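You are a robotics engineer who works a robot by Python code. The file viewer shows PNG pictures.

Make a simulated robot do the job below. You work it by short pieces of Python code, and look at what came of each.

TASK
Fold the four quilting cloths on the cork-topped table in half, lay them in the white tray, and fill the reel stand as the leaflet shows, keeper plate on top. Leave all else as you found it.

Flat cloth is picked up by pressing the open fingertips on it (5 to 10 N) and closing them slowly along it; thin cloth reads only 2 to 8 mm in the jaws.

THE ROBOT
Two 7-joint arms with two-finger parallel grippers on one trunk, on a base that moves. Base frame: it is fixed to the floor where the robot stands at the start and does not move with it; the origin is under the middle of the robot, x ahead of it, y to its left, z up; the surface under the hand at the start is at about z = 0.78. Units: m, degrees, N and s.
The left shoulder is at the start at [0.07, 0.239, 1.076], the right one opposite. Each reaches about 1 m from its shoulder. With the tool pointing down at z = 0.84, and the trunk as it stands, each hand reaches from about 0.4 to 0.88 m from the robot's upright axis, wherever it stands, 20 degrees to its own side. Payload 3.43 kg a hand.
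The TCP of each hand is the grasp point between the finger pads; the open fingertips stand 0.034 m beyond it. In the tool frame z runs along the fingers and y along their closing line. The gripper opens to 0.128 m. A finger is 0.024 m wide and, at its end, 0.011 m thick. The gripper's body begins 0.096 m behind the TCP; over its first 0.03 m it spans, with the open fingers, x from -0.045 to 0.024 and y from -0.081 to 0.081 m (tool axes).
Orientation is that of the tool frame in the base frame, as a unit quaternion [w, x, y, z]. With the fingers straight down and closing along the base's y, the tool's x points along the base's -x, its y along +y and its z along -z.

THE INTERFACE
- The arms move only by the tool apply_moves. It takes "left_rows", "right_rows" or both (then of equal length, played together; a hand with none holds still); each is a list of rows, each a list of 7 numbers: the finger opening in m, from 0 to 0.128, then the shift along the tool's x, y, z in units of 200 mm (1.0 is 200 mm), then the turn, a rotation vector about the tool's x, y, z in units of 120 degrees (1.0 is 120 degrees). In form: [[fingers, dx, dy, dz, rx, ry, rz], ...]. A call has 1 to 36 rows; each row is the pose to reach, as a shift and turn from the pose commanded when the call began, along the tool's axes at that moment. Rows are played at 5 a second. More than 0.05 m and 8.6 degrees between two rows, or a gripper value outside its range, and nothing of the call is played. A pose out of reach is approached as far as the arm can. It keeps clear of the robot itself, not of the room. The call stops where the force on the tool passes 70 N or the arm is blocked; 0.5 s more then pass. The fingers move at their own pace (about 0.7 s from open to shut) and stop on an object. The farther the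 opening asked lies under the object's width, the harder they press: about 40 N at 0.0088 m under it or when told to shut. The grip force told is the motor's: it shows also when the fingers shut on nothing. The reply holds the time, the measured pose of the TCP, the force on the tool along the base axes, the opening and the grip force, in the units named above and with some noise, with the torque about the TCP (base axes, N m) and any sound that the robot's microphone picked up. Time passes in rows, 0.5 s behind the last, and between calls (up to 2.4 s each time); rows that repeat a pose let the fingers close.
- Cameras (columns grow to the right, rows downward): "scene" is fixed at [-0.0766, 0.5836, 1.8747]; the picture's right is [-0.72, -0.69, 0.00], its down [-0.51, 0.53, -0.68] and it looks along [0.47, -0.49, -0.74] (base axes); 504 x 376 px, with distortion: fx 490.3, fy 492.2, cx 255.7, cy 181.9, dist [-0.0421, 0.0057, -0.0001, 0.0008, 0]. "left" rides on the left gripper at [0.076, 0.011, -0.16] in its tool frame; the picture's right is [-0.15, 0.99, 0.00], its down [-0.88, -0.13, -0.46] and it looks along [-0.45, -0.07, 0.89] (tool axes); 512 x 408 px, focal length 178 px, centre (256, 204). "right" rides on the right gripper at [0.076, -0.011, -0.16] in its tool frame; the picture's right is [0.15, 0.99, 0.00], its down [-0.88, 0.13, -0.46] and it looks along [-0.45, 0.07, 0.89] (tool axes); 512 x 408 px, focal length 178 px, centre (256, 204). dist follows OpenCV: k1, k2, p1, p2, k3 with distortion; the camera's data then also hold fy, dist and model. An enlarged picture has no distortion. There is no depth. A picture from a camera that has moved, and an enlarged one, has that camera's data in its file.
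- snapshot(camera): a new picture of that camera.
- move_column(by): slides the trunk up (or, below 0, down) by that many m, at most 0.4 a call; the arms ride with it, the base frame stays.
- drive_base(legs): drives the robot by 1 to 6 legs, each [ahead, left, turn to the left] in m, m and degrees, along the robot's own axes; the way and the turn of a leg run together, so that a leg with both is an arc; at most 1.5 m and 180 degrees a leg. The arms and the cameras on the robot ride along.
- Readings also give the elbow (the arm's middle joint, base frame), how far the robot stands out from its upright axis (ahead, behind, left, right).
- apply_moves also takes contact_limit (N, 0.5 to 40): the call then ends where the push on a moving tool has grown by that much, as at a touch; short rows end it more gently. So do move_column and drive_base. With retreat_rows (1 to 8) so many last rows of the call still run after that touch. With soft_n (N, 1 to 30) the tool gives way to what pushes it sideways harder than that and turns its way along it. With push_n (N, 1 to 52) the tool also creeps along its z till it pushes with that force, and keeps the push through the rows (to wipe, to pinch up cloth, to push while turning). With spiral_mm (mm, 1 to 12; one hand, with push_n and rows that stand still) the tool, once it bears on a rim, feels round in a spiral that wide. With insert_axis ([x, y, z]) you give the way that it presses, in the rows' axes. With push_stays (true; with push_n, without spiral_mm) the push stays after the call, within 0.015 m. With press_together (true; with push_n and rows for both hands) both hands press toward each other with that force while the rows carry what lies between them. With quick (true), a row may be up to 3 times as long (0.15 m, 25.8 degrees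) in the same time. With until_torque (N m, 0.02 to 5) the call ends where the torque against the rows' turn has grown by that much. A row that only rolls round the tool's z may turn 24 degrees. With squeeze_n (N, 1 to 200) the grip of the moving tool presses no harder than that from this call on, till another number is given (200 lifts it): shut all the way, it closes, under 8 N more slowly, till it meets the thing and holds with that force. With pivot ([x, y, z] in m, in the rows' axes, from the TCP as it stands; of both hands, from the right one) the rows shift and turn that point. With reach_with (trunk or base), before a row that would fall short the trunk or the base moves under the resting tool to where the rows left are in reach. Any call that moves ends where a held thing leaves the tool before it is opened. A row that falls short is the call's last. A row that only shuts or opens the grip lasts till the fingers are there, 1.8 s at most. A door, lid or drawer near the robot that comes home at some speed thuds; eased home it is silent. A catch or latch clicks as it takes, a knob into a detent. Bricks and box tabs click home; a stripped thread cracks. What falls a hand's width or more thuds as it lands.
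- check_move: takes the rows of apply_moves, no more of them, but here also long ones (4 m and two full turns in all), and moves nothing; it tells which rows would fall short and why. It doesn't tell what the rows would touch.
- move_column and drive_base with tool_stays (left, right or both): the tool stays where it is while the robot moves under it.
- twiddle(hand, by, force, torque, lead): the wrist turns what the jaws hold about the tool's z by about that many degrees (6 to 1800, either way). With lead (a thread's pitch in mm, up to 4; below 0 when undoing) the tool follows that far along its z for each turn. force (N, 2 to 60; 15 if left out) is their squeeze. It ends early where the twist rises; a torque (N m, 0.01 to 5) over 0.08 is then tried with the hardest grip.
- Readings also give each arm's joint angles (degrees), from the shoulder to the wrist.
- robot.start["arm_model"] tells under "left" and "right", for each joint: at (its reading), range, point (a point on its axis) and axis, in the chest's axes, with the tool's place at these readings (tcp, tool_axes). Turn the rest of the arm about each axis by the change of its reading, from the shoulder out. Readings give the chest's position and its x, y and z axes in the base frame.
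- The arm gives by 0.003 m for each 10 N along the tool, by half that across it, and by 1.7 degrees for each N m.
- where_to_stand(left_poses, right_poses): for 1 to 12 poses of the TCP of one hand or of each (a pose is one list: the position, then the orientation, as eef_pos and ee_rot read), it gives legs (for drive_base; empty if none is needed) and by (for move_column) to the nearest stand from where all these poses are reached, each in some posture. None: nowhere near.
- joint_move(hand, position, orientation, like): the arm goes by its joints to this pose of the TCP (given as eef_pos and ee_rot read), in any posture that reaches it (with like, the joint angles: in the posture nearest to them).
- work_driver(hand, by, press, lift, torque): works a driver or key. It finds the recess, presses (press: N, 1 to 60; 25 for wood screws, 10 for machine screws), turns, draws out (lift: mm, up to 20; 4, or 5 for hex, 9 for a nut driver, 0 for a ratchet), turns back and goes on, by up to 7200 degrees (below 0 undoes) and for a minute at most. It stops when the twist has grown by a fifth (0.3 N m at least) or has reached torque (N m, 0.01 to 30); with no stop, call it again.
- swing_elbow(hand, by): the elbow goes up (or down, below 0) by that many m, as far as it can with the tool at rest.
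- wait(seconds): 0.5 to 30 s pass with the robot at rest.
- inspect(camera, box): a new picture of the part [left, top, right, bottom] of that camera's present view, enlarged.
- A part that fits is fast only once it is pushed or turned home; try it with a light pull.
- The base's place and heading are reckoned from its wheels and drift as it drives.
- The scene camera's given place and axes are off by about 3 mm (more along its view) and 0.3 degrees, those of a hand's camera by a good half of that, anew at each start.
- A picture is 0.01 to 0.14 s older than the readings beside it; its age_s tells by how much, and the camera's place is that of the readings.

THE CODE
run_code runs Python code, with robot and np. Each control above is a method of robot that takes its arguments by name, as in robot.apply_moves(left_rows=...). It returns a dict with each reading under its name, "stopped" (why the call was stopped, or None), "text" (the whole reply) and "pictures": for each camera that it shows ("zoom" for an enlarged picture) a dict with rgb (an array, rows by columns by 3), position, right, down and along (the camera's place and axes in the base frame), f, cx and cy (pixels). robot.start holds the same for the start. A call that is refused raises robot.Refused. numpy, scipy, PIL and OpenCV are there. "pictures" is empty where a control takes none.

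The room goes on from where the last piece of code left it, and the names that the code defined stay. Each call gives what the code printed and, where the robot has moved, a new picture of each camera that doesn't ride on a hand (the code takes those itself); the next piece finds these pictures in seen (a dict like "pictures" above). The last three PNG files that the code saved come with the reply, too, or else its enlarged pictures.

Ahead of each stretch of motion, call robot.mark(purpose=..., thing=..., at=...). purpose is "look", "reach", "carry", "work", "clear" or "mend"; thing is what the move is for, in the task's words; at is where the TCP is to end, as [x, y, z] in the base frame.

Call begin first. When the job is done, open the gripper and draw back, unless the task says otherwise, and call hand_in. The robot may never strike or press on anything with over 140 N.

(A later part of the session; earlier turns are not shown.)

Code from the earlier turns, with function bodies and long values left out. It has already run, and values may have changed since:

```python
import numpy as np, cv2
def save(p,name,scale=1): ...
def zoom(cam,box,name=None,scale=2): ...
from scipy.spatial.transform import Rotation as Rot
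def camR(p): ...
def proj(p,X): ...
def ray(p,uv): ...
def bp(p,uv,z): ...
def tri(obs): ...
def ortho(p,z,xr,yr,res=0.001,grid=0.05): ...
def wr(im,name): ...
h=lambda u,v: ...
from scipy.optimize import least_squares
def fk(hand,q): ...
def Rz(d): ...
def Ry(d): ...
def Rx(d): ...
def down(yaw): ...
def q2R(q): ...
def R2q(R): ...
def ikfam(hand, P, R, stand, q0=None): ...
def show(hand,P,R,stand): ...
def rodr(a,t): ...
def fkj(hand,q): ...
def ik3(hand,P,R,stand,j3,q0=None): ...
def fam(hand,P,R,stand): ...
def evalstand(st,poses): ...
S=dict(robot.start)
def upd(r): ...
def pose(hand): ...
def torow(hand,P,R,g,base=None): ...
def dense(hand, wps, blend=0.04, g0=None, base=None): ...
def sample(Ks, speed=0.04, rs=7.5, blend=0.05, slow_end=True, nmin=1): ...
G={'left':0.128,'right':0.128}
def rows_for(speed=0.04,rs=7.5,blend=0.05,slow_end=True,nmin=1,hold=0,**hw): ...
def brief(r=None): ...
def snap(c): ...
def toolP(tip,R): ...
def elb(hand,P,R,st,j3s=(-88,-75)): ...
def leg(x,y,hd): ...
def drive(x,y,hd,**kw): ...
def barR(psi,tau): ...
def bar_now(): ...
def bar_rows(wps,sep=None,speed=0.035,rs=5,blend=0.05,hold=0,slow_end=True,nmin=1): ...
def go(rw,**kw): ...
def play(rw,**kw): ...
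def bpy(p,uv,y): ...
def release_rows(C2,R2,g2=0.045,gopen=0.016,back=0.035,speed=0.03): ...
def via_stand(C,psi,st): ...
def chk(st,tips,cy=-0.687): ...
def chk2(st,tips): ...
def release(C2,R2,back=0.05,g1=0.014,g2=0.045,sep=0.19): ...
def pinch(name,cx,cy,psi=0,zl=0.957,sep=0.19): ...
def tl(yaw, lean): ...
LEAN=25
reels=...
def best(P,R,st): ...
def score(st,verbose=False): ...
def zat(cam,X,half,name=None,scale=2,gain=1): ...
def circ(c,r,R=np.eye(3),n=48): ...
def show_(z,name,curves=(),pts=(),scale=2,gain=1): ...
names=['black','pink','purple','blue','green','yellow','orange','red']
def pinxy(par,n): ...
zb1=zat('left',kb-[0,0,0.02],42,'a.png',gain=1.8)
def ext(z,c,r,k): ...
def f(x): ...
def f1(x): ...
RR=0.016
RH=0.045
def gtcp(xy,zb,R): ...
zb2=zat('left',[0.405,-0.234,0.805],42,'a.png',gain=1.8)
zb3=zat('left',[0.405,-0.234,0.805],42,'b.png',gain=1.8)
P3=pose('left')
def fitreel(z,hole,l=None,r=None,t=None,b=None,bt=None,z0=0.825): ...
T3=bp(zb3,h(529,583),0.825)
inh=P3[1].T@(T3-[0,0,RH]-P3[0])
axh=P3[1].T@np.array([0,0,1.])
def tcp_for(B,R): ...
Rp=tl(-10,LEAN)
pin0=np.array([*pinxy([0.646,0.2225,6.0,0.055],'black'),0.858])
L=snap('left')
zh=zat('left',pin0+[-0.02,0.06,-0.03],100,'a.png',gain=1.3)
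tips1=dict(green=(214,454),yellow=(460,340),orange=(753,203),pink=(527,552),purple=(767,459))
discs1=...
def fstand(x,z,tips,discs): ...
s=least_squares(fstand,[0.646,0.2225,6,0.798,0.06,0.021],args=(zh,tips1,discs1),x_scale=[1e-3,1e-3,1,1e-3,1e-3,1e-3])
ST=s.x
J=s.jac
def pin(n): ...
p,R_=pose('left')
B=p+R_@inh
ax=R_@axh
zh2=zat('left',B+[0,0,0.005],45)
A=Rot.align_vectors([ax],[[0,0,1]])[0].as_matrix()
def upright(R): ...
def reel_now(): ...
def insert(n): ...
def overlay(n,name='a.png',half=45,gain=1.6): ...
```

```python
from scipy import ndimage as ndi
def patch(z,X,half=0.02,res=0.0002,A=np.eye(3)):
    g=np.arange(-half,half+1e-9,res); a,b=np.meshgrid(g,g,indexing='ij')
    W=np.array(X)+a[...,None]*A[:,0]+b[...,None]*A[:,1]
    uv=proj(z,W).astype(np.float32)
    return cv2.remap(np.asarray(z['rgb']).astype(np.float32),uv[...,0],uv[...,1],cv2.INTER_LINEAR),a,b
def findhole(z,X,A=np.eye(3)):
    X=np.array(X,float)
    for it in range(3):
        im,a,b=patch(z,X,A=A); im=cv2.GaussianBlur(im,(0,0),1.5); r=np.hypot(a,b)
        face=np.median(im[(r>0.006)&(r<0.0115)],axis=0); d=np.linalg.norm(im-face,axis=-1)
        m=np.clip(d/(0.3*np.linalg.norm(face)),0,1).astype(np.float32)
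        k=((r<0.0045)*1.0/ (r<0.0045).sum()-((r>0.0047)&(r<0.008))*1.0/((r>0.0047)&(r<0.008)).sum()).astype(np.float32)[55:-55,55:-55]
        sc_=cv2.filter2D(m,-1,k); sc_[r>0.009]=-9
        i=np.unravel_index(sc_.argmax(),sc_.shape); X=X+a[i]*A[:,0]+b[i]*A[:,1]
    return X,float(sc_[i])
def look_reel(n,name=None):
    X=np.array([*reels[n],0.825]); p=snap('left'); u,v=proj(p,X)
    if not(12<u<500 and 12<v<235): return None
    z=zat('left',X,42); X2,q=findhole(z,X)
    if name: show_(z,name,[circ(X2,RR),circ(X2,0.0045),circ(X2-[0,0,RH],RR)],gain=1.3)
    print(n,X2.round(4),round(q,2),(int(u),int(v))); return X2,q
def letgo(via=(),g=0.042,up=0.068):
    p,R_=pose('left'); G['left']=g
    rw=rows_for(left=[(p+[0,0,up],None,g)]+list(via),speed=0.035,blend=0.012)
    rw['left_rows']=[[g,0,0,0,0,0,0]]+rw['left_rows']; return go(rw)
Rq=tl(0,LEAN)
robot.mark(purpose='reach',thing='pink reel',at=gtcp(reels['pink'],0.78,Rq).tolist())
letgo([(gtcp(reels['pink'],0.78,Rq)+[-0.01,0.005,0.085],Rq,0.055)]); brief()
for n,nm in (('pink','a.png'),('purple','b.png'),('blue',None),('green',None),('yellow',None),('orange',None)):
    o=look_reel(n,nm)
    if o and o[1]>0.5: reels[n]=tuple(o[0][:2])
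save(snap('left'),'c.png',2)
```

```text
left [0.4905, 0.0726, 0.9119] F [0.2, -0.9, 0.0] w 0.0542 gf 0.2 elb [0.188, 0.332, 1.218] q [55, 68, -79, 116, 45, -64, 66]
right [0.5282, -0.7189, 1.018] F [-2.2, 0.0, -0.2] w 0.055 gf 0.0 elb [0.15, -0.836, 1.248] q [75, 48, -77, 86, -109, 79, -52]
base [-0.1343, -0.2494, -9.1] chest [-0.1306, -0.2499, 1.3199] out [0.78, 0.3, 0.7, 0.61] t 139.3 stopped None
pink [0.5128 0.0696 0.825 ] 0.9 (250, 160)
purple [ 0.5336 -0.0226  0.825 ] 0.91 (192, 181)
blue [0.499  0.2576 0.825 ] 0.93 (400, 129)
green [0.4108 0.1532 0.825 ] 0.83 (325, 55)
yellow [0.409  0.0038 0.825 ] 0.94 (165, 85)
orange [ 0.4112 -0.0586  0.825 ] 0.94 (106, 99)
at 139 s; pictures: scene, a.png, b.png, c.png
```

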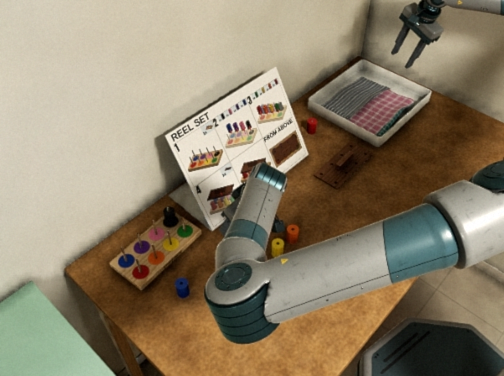

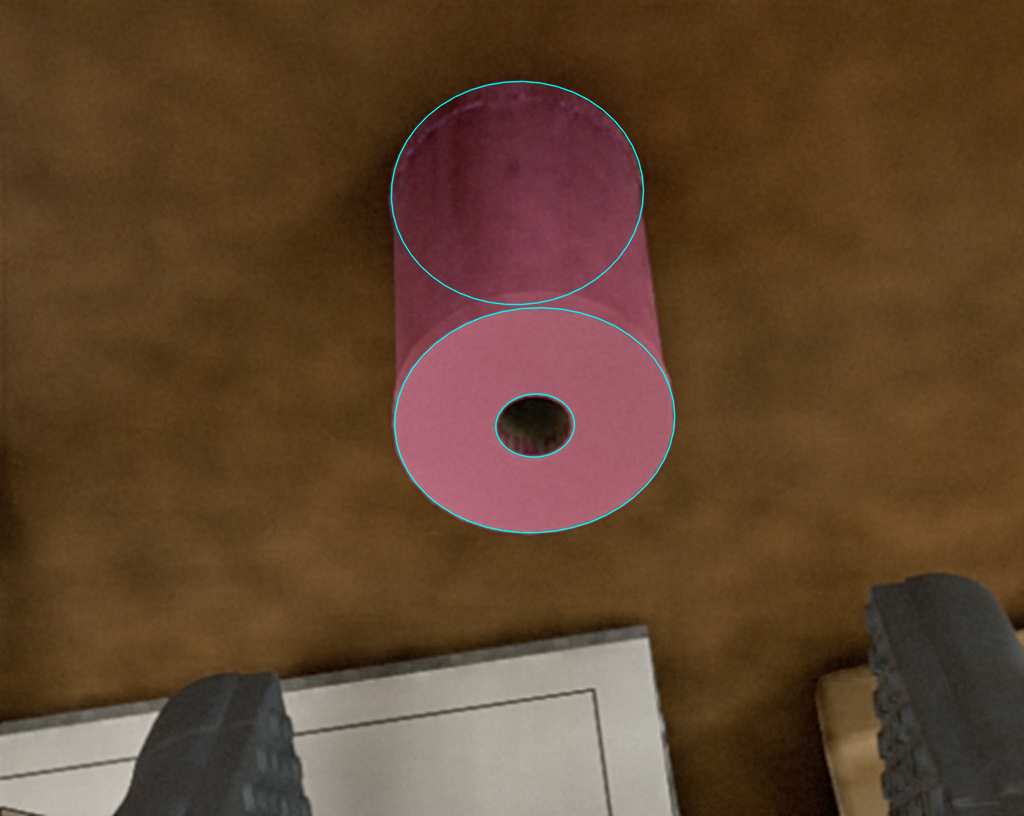

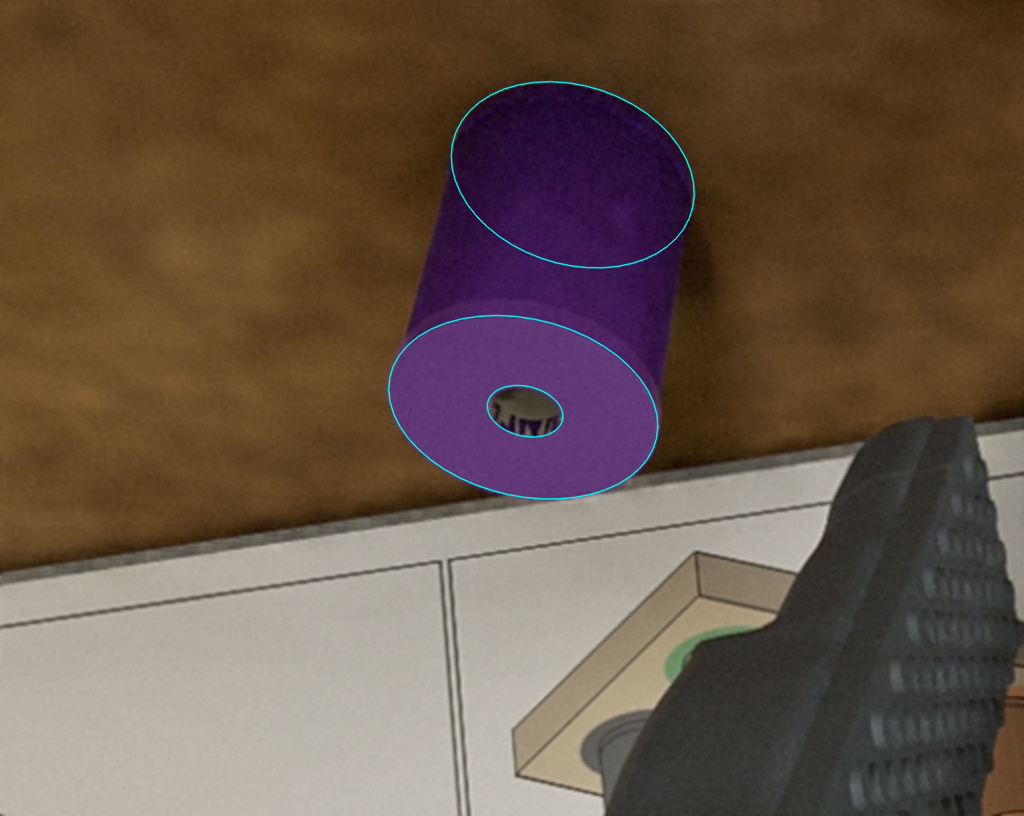

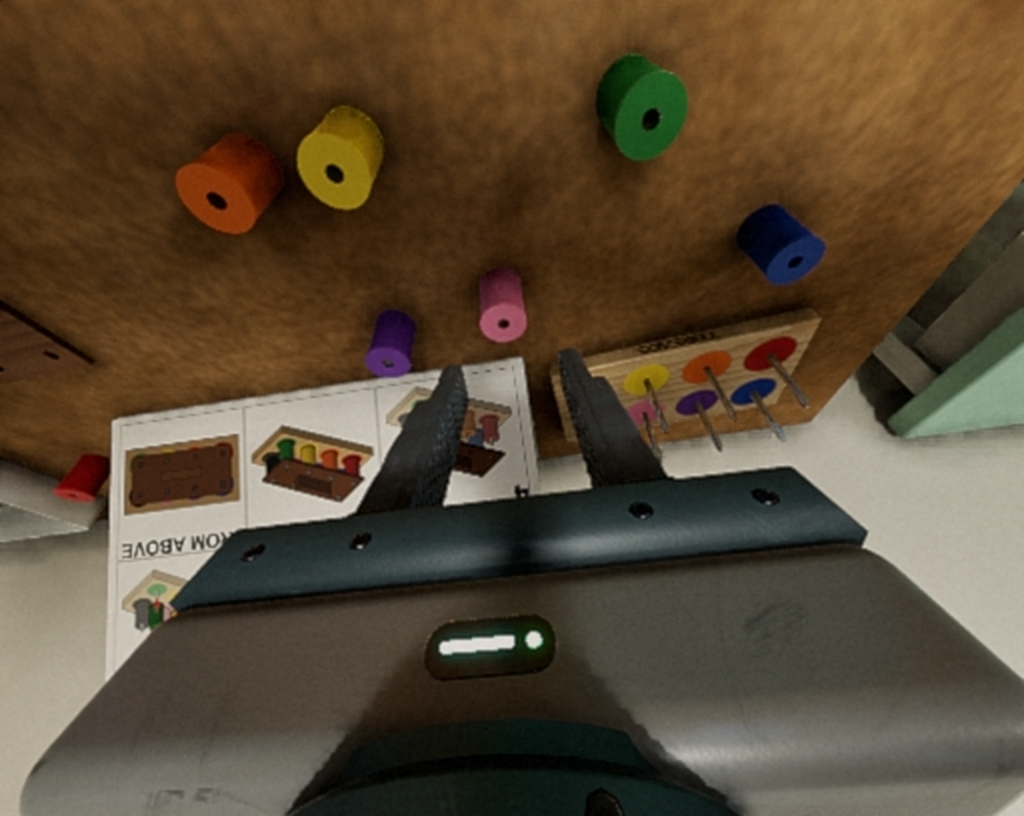

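```python
def grip(n):
    global inh,axh
    play(dict(left_rows=[[0,0,0,0,0,0,0]]*2),squeeze_n=20)
    p,R_=pose('left'); X=np.array([*reels[n],0.825]); z=zat('left',X-[0,0,0.02],42); X2,q=findhole(z,X)
    inh=R_.T@(X2-[0,0,RH]-p); axh=R_.T@np.array([0,0,1.])
    print(n,'w',S['left_gripper_width'],'gf',S['left_gripper_force'],'moved',(X2-X).round(4),'q',round(q,2),'inh',inh.round(4))
    return 0.027<S['left_gripper_width']<0.033 and q>0.5
Rs=tl(6,LEAN)
def carry(n,via=None,R=None,up=0.075):
    R=Rs if R is None else R
    T=pin(n); p,R_=pose('left')
    R=upright(R)
    robot.mark(purpose='carry',thing=n+' reel onto its pin',at=tcp_for(T-[0,0,0.06],R).tolist())
    w=[(p+[0,0,up],None,0)]
    for v in (via or []): w.append((tcp_for(v,R),R,0))
    w+=[(tcp_for(T+[0,0,0.028],R),R,0),(tcp_for(T+[0,0,0.009],R),R,0)]
    r=go(rows_for(left=w,speed=0.034,blend=0.035,hold=1))
    B,ax=reel_now(); print('over',(B-T).round(4),ax.round(3),S['stopped'],S['left_wrist_force'],np.round(S['left_joint angles']))
    z=zat('left',B+[0,0,0.02],45); X2,q=findhole(z,B+ax*RH); print('slip',(X2-B-ax*RH).round(4),round(q,2))
    return r is not None and not S['stopped'] and np.linalg.norm(X2-B-ax*RH)<0.0012
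def lower(n):
    T=pin(n); R_=upright(pose('left')[1])
    play(rows_for(left=[(tcp_for(T+[0,0,0.004],R_),R_,0),(tcp_for([T[0],T[1],ST[3]+0.0005],R_),R_,0)],speed=0.008,blend=0.001),contact_limit=5)
    B,ax=reel_now(); print('down',(B-T).round(4),'above base',round(B[2]-ST[3],4),ax.round(3),S['left_wrist_force'],S['stopped'],S['clock'])
    return B[2]-ST[3]<0.003
def wide(n,name='b.png'):
    z=zat('left',pin(n)+[-0.02,0,-0.03],95); B,ax=reel_now()
    show_(z,name,[circ(pin(m)-[0,0,ST[4]],ST[5]) for m in names]+[circ(B,RR),circ(B+ax*RH,0.0045)],[pin(m) for m in names],gain=1.3)
go(rows_for(left=[(gtcp(reels['pink'],0.78,Rq)+[0,0,0.03],Rq,0.052),(gtcp(reels['pink'],0.78,Rq),Rq,0.052)],speed=0.025))
if grip('pink'):
    carry('pink',up=0.1); wide('pink')
```

```text
pink w 0.0302 gf 19.8 moved [-0.0002  0.0004  0.    ] q 0.8 inh [0.01   0.0006 0.0453]
over [ 0.0001 -0.0002  0.0103] [-0.005 -0.002  1.   ] None [-0.4, -1.8, 0.5] [ 64.  58. -77.  72.  66. -56.  34.]
slip [-0.0002 -0.     -0.    ] 0.57
at 145 s; pictures: scene, b.png
```

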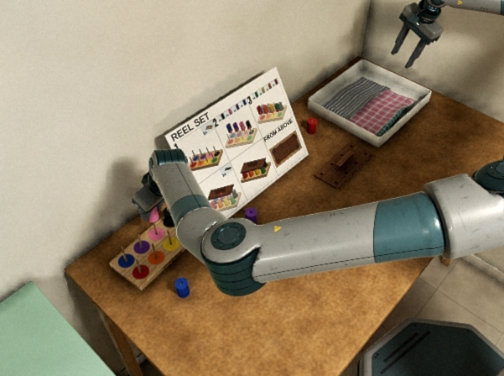

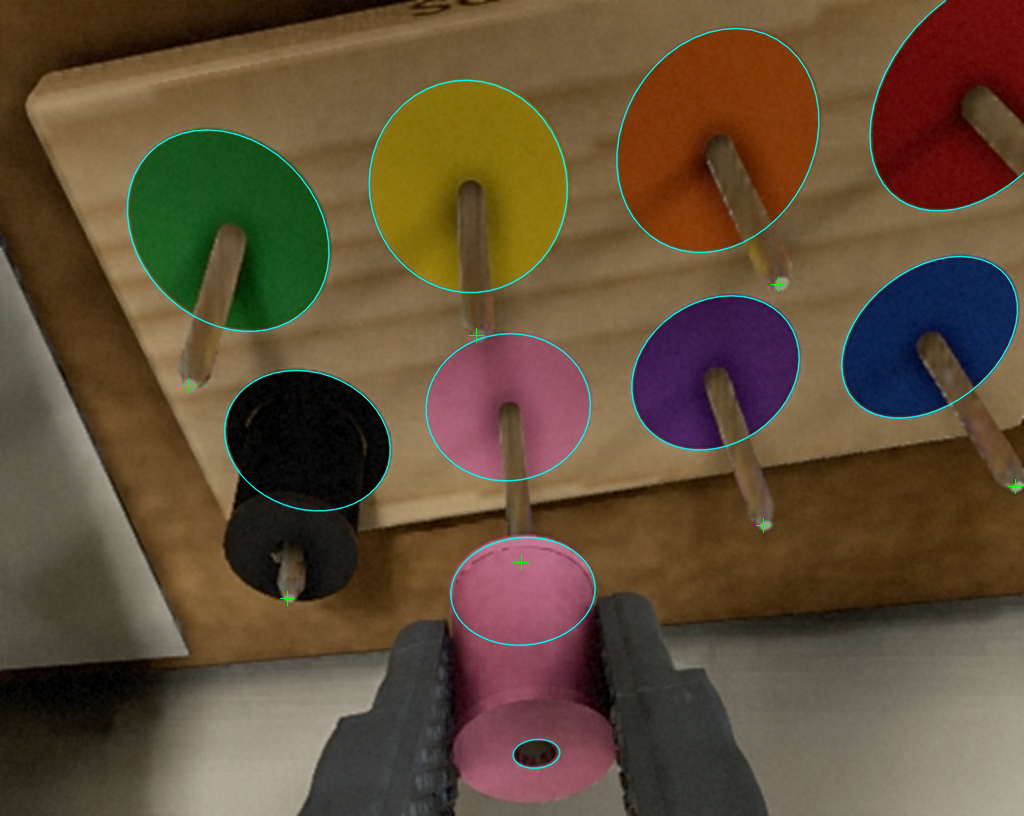

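```python
def fetch(n,R,via=(),g=0.052):
    P=gtcp(reels[n],0.78,R)
    robot.mark(purpose='clear',thing='reel on its pin',at=(pose('left')[0]+[0,0,0.068]).tolist())
    play(dict(left_rows=[[0.040,0,0,0,0,0,0]]))
    robot.mark(purpose='reach',thing=n+' reel',at=P.tolist())
    p,R_=pose('left')
    w=[(p+[0,0,0.078],None,0.040)]+list(via)+[(P+[0,0,0.07],R,g),(P,R,g)]
    r=go(rows_for(left=w,speed=0.034,blend=0.022)); print('at',n,(pose('left')[0]-P).round(4),S['stopped'],S['left_wrist_force'],np.round(S['left_joint angles']))
    return r is not None and not S['stopped']
if lower('pink'):
    overlay('pink','a.png')
    if fetch('purple',Rq,via=[([0.59,0.13,0.925],Rq,0.052)]) and grip('purple'):
        carry('purple',via=[[0.57,0.13,0.89]],up=0.085); wide('purple')
```

```text
down [ 0.0007 -0.0003 -0.0606] above base -0.0001 [-0.002 -0.     1.   ] [-0.2, -0.1, -0.5] None 148.8
at purple [-0.0004  0.0002  0.0001] None [0.3, -0.3, -0.8] [ 52.  52. -82. 104.  38. -65.  72.]
purple w 0.0307 gf 19.2 moved [0.0012 0.0006 0.    ] q 0.64 inh [0.0098 0.0004 0.0462]
over [ 0.0006 -0.001   0.0096] [-0.005  0.002  1.   ] None [0.2, 0.0, -1.5] [ 63.  61. -76.  68.  70. -53.  26.]
slip [-0.0008  0.0002 -0.    ] 0.47
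at 159 s; pictures: scene, a.png, b.png
```

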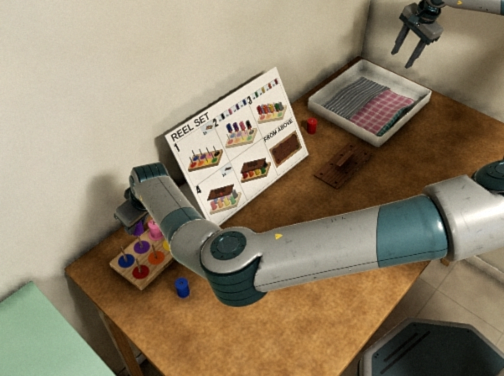

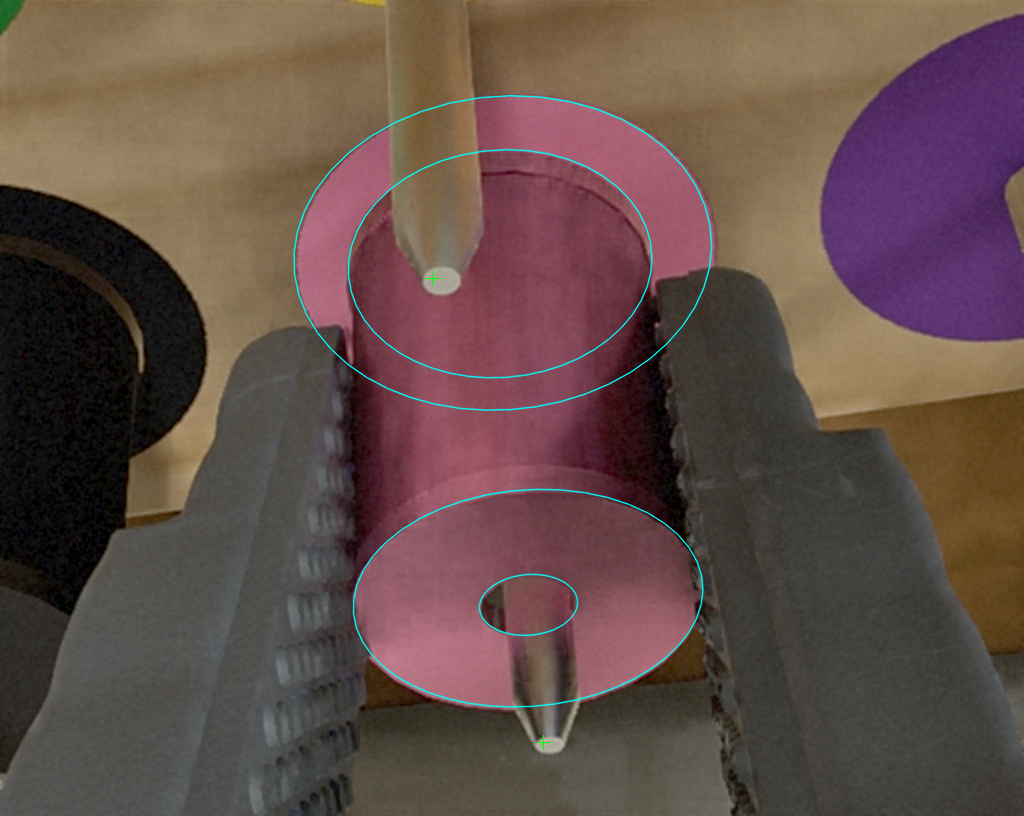

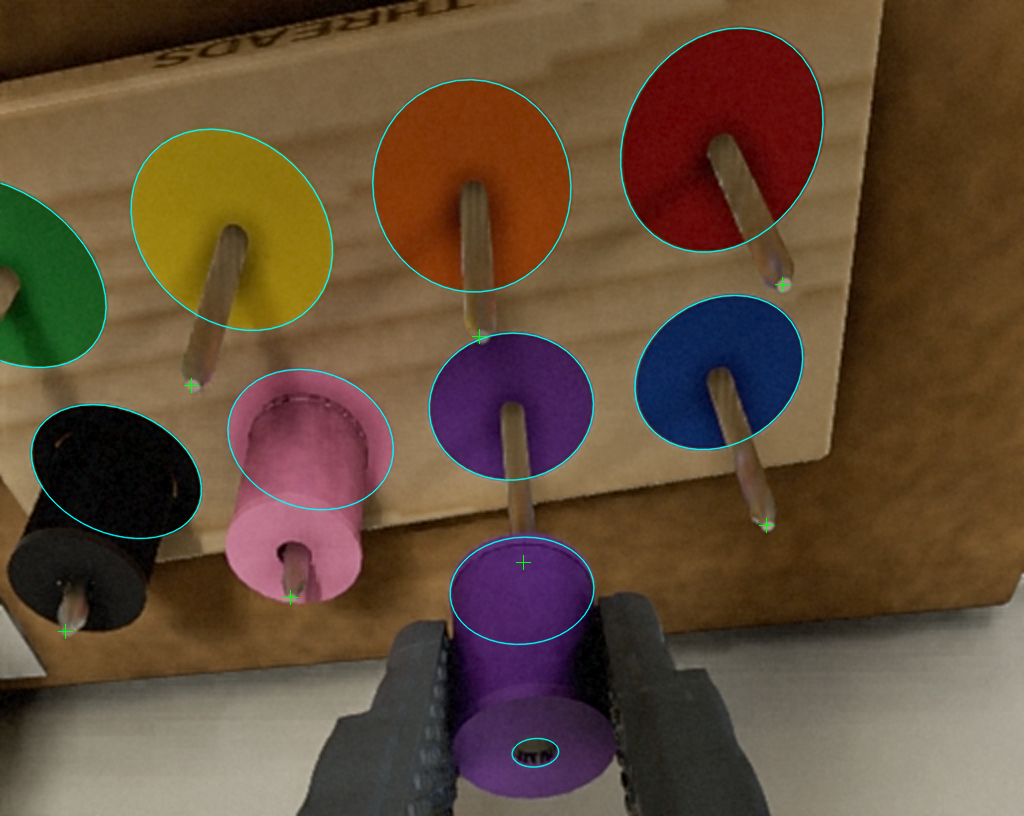

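```python
inh=inh+pose('left')[1].T@np.array([-0.0005,0,0])
if lower('purple'):
    overlay('purple','a.png')
    if fetch('blue',Rs) and grip('blue'):
        carry('blue',up=0.105); wide('blue')
```

```text
down [-0.0001  0.0004 -0.0599] above base 0.0006 [ 0.002 -0.005  1.   ] [-0.3, 0.2, 0.6] None 162.7
at blue [-0.0012  0.0002 -0.0001] None [-0.1, 0.4, 1.6] [ 46.  77. -82.  95.  50. -38.  55.]
blue w 0.0312 gf 19.6 moved [-0.      0.0006  0.    ] q 0.68 inh [0.01   0.0006 0.0454]
over [ 0.0004 -0.0004  0.0089] [-0.004 -0.004  1.   ] None [-0.2, 0.3, 1.0] [ 61.  63. -73.  62.  76. -51.  17.]
slip [-0.      0.0002 -0.    ] 0.67
at 171 s; pictures: scene, a.png, b.png
```

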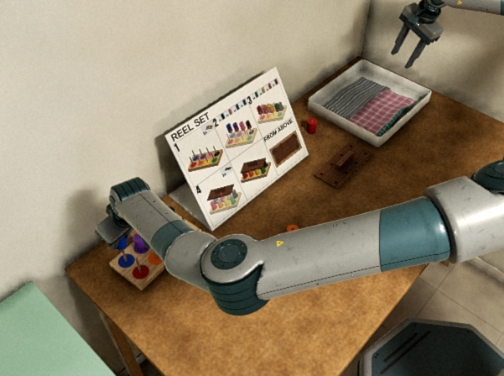

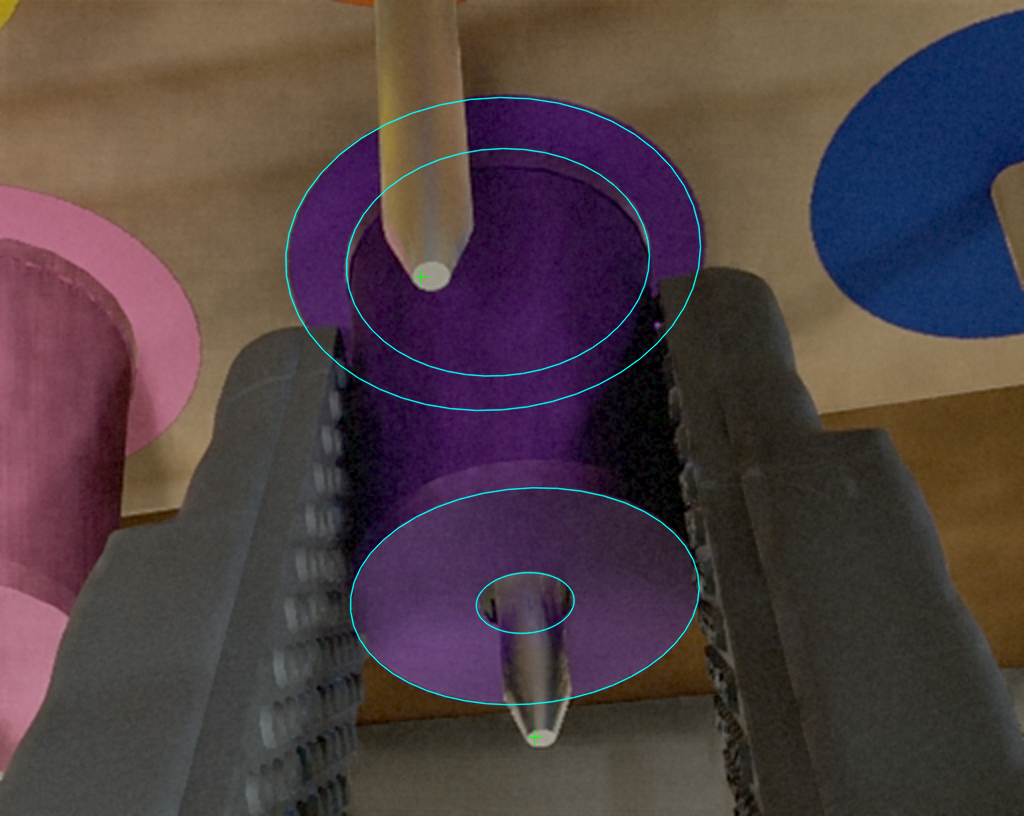

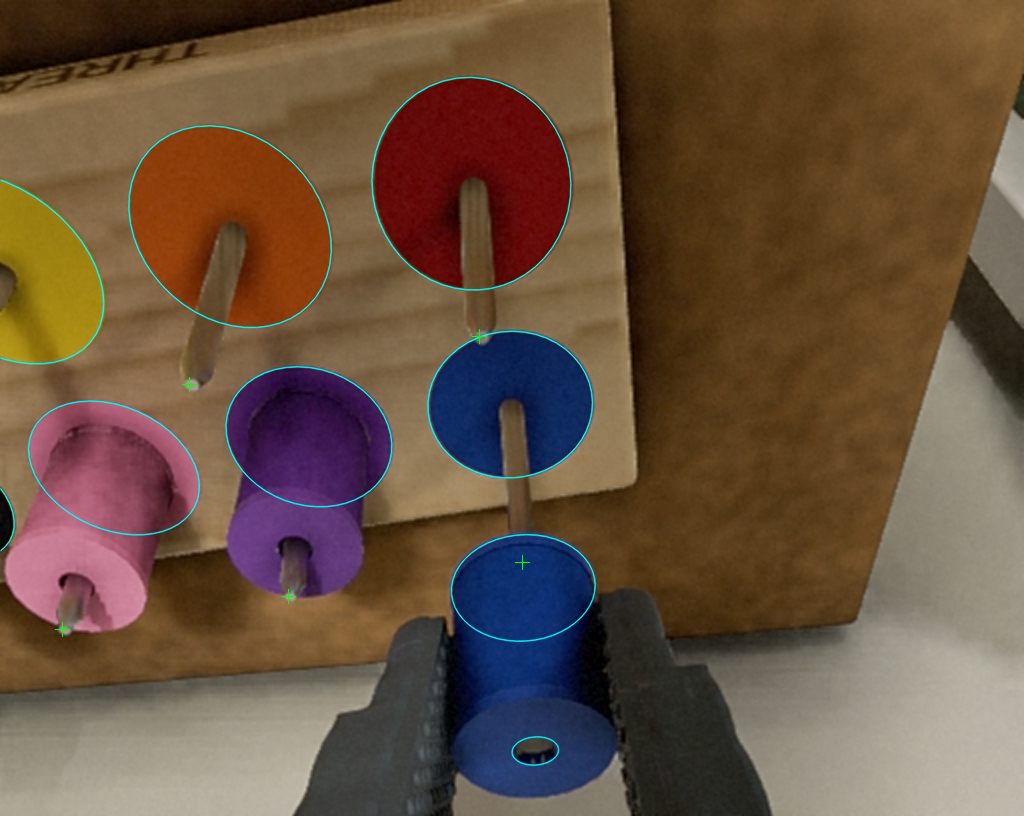

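```python
ST[1]+=0.0004
if lower('blue'):
    overlay('blue','a.png')
    if fetch('green',Rs) and grip('green'):
        carry('green',up=0.095); wide('green')
```

```text
down [ 0.0001  0.0005 -0.0597] above base 0.0009 [0.004 0.003 1.   ] [0.0, -0.2, -0.4] None 173.9
at green [-0.0008 -0.0002  0.0005] None [0.1, 0.5, -0.2] [ 40.  77. -82. 117.  29. -52.  80.]
green w 0.0293 gf 19.4 moved [-0.0002  0.0004  0.    ] q 0.65 inh [0.0107 0.0002 0.0458]
over [0.0001 0.0005 0.0084] [0.006 0.002 1.   ] None [0.5, -0.5, -0.3] [ 60.  61. -76.  88.  57. -61.  50.]
slip [-0.      0.0002  0.    ] 0.49
at 183 s; pictures: scene, a.png, b.png
```

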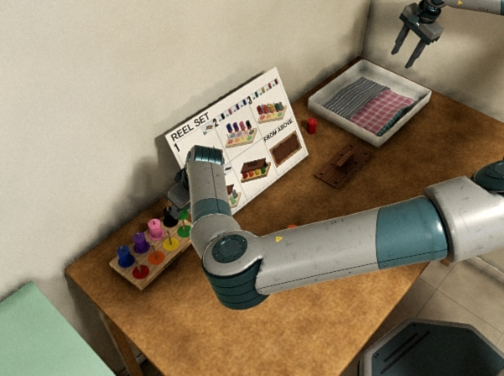

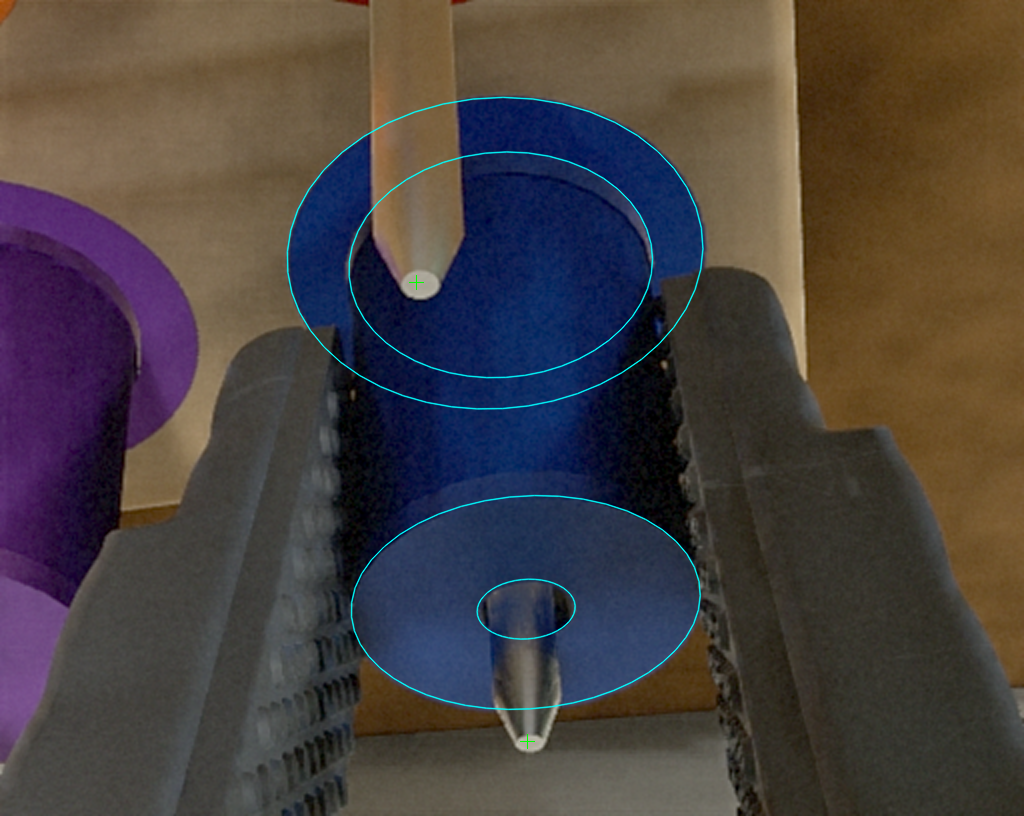

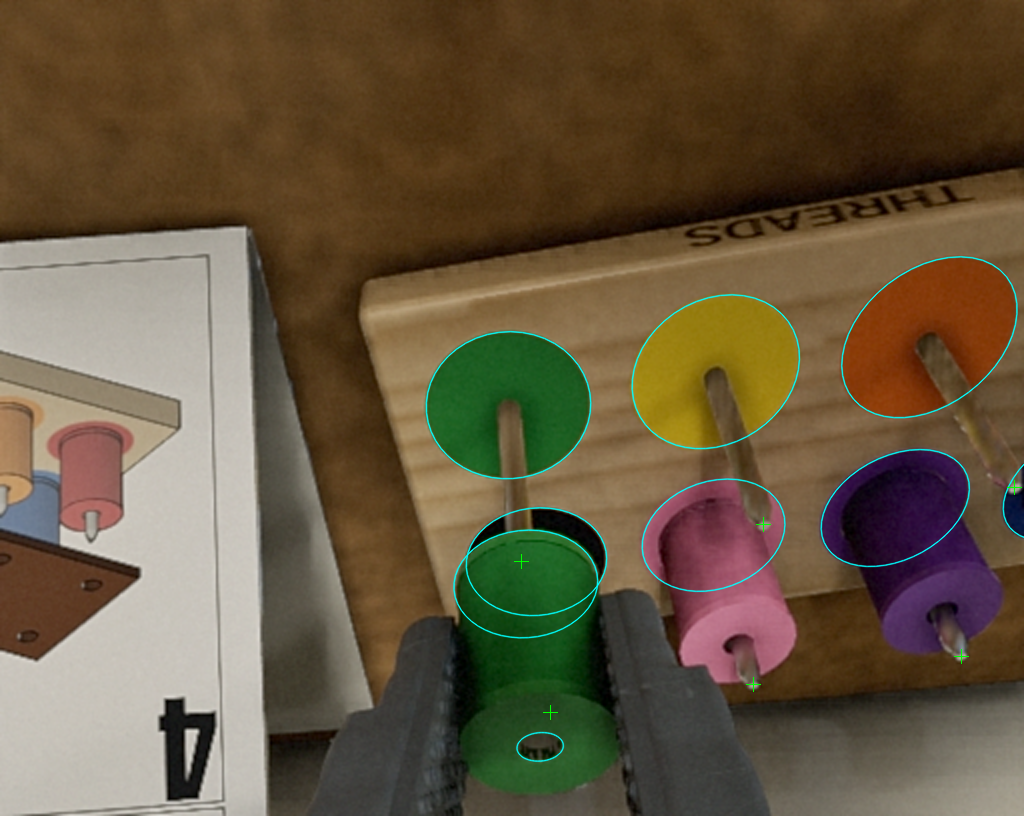

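```python
if lower('green'):
    overlay('green','a.png')
    if fetch('yellow',tl(3,LEAN),g=0.048) and grip('yellow'):
        carry('yellow',up=0.075,via=[[0.53,0.12,0.885]]); wide('yellow')
```

```text
down [ 0.0008 -0.0001 -0.0601] above base 0.0005 [-0.006  0.001  1.   ] [-0.5, 0.3, -0.7] None 186.3
at yellow [ 0.0007 -0.0003 -0.0001] None [-0.2, 0.3, 0.6] [ 43.  60. -82. 123.  26. -72.  86.]
yellow w 0.0288 gf 20.0 moved [-0.      0.0006  0.    ] q 0.57 inh [0.0114 0.0003 0.0456]
over [ 0.0009 -0.0005  0.0093] [-0.004  0.     1.   ] None [-0.7, -0.4, 0.7] [ 60.  65. -75.  86.  61. -56.  43.]
slip [ 0.0002 -0.     -0.    ] 0.53
at 196 s; pictures: scene, a.png, b.png
```

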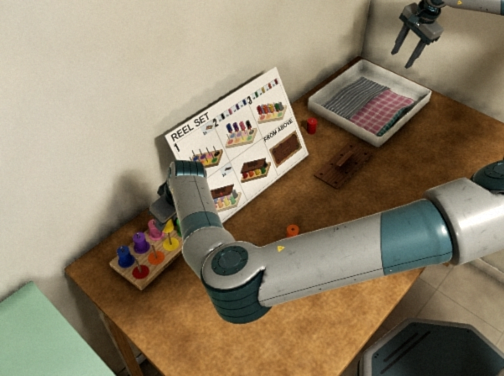

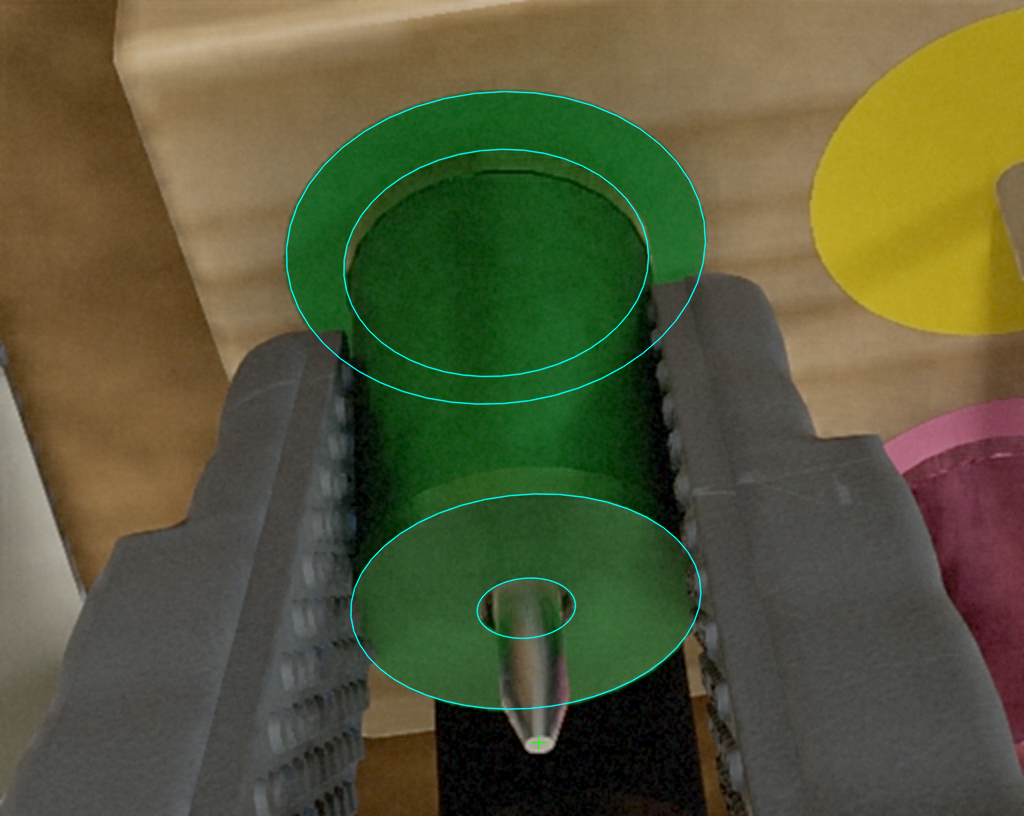

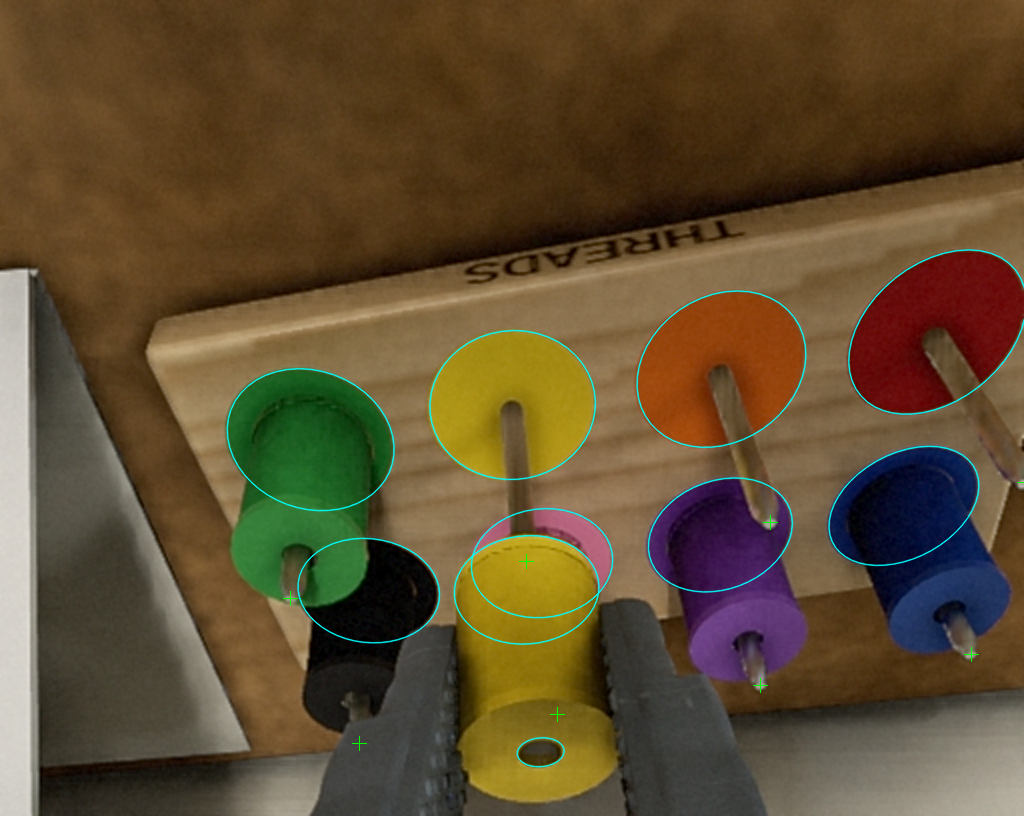

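```python
if lower('yellow'):
    overlay('yellow','a.png')
    if fetch('orange',Rq) and grip('orange'):
        carry('orange',up=0.06,via=[[0.54,0.17,0.885]]); wide('orange')
```

```text
down [ 0.0002  0.0002 -0.0606] above base -0.0001 [-0.004  0.     1.   ] [0.3, 0.2, -1.4] None 199.4
at orange [ 0.0006 -0.0015 -0.0012] None [0.5, 0.7, -1.0] [ 45.  52. -84. 122.  25. -78.  87.]
orange w 0.029 gf 19.1 moved [ 0.0004 -0.0008  0.    ] q 0.57 inh [ 0.0115 -0.0001  0.0445]
over [0.0003 0.0001 0.0074] [0.001 0.003 1.   ] None [0.3, 0.0, -1.0] [ 59.  68. -76.  82.  66. -52.  36.]
slip [-0.0064  0.0002  0.    ] 0.45
at 211 s; pictures: scene, a.png, b.png
```

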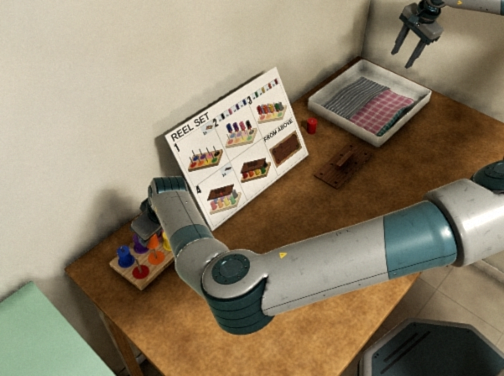

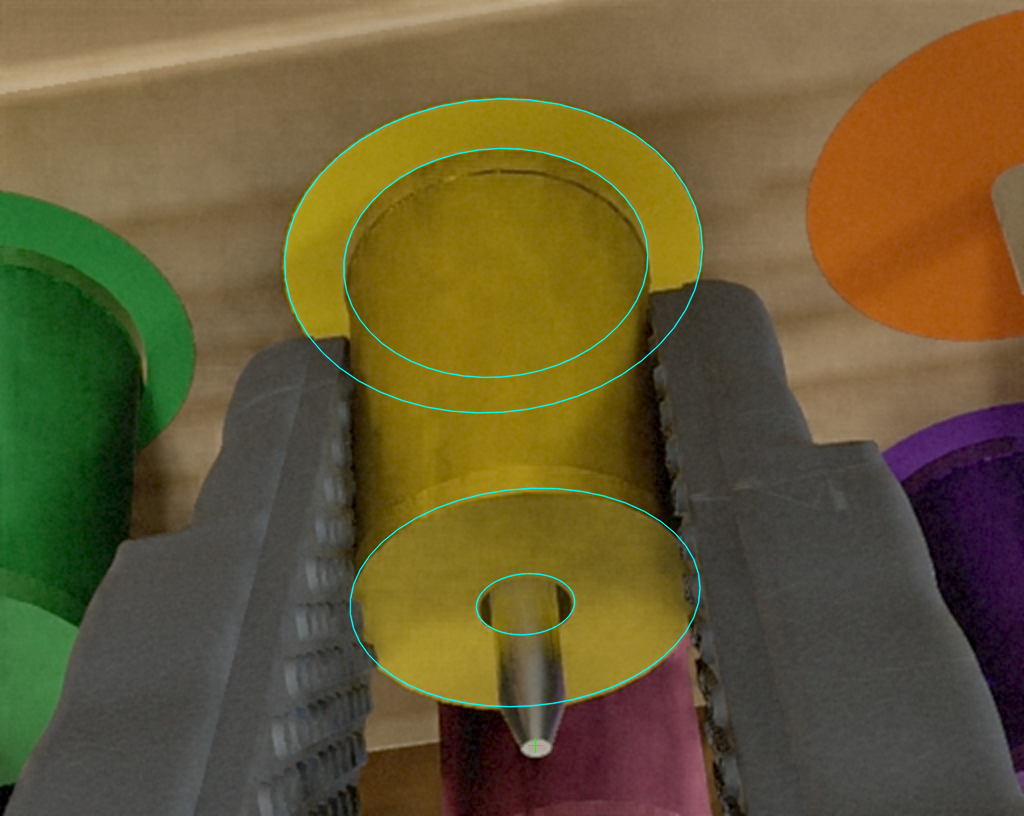

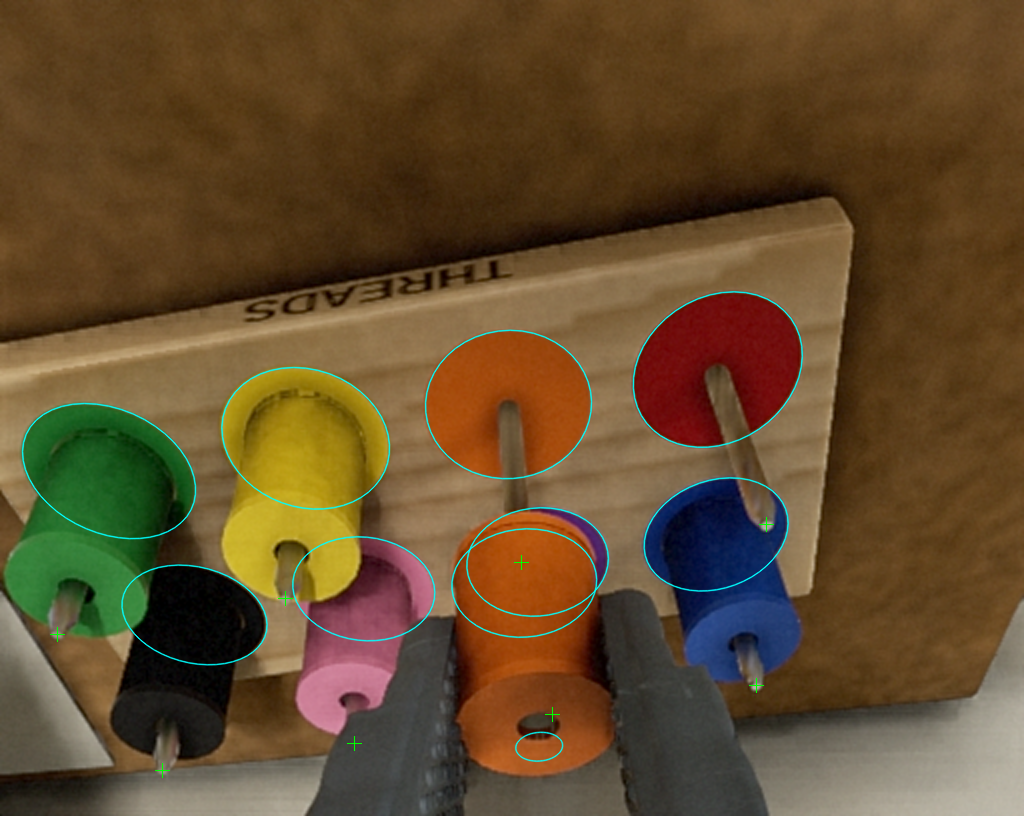

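```python
B,ax=reel_now(); zo=zat('left',B+[0,0,0.015],36,'a.png',gain=1.3); zso=zat('scene',pin('orange')+[0,0,0.01],42,'b.png',gain=1.2)
print(S['left_gripper_width'],S['left_gripper_force'],S['text'])
```

```text
0.0288 19.3 clock: 210.8
left_eef_pos: [0.6106, 0.2463, 0.9136]
left_ee_rot: [0.216, -0.05, 0.975, 0.013]
left_wrist_force: [0.3, 0.0, -1.0]
left_torque: [0.01, -0.03, 0.0]
left_gripper_width: 0.0288
left_gripper_force: 19.3
left_joint angles: [59.2, 67.9, -76.3, 81.6, 65.7, -52.2, 35.6]
left_elbow: [0.198, 0.33, 1.23]
right_eef_pos: [0.528, -0.7184, 1.0179]
right_ee_rot: [0.101, 0.757, 0.64, 0.084]
right_wrist_force: [-2.3, -0.1, 1.3]
right_torque: [-0.03, -0.38, 0.03]
right_gripper_width: 0.055
right_gripper_force: 0.1
right_joint angles: [75.3, 47.5, -77.3, 85.6, -109.4, 78.9, -51.8]
right_elbow: [0.15, -0.836, 1.248]
left joints allow a turn about the tool's z of: [210.0, -140.0]
trunk travel left (down, up): [-0.801, 0.139]
robot x, y, heading: [-0.1343, -0.2494, -9.1]
stands out: [0.78, 0.3, 0.7, 0.61]
chest position: [-0.1302, -0.2494, 1.3204]
chest axes: [[0.9874, -0.1582, -0.004], [0.1582, 0.9874, -0.0007], [0.004, 0.0001, 1.0]]
at 211 s; pictures: a.png, b.png
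```

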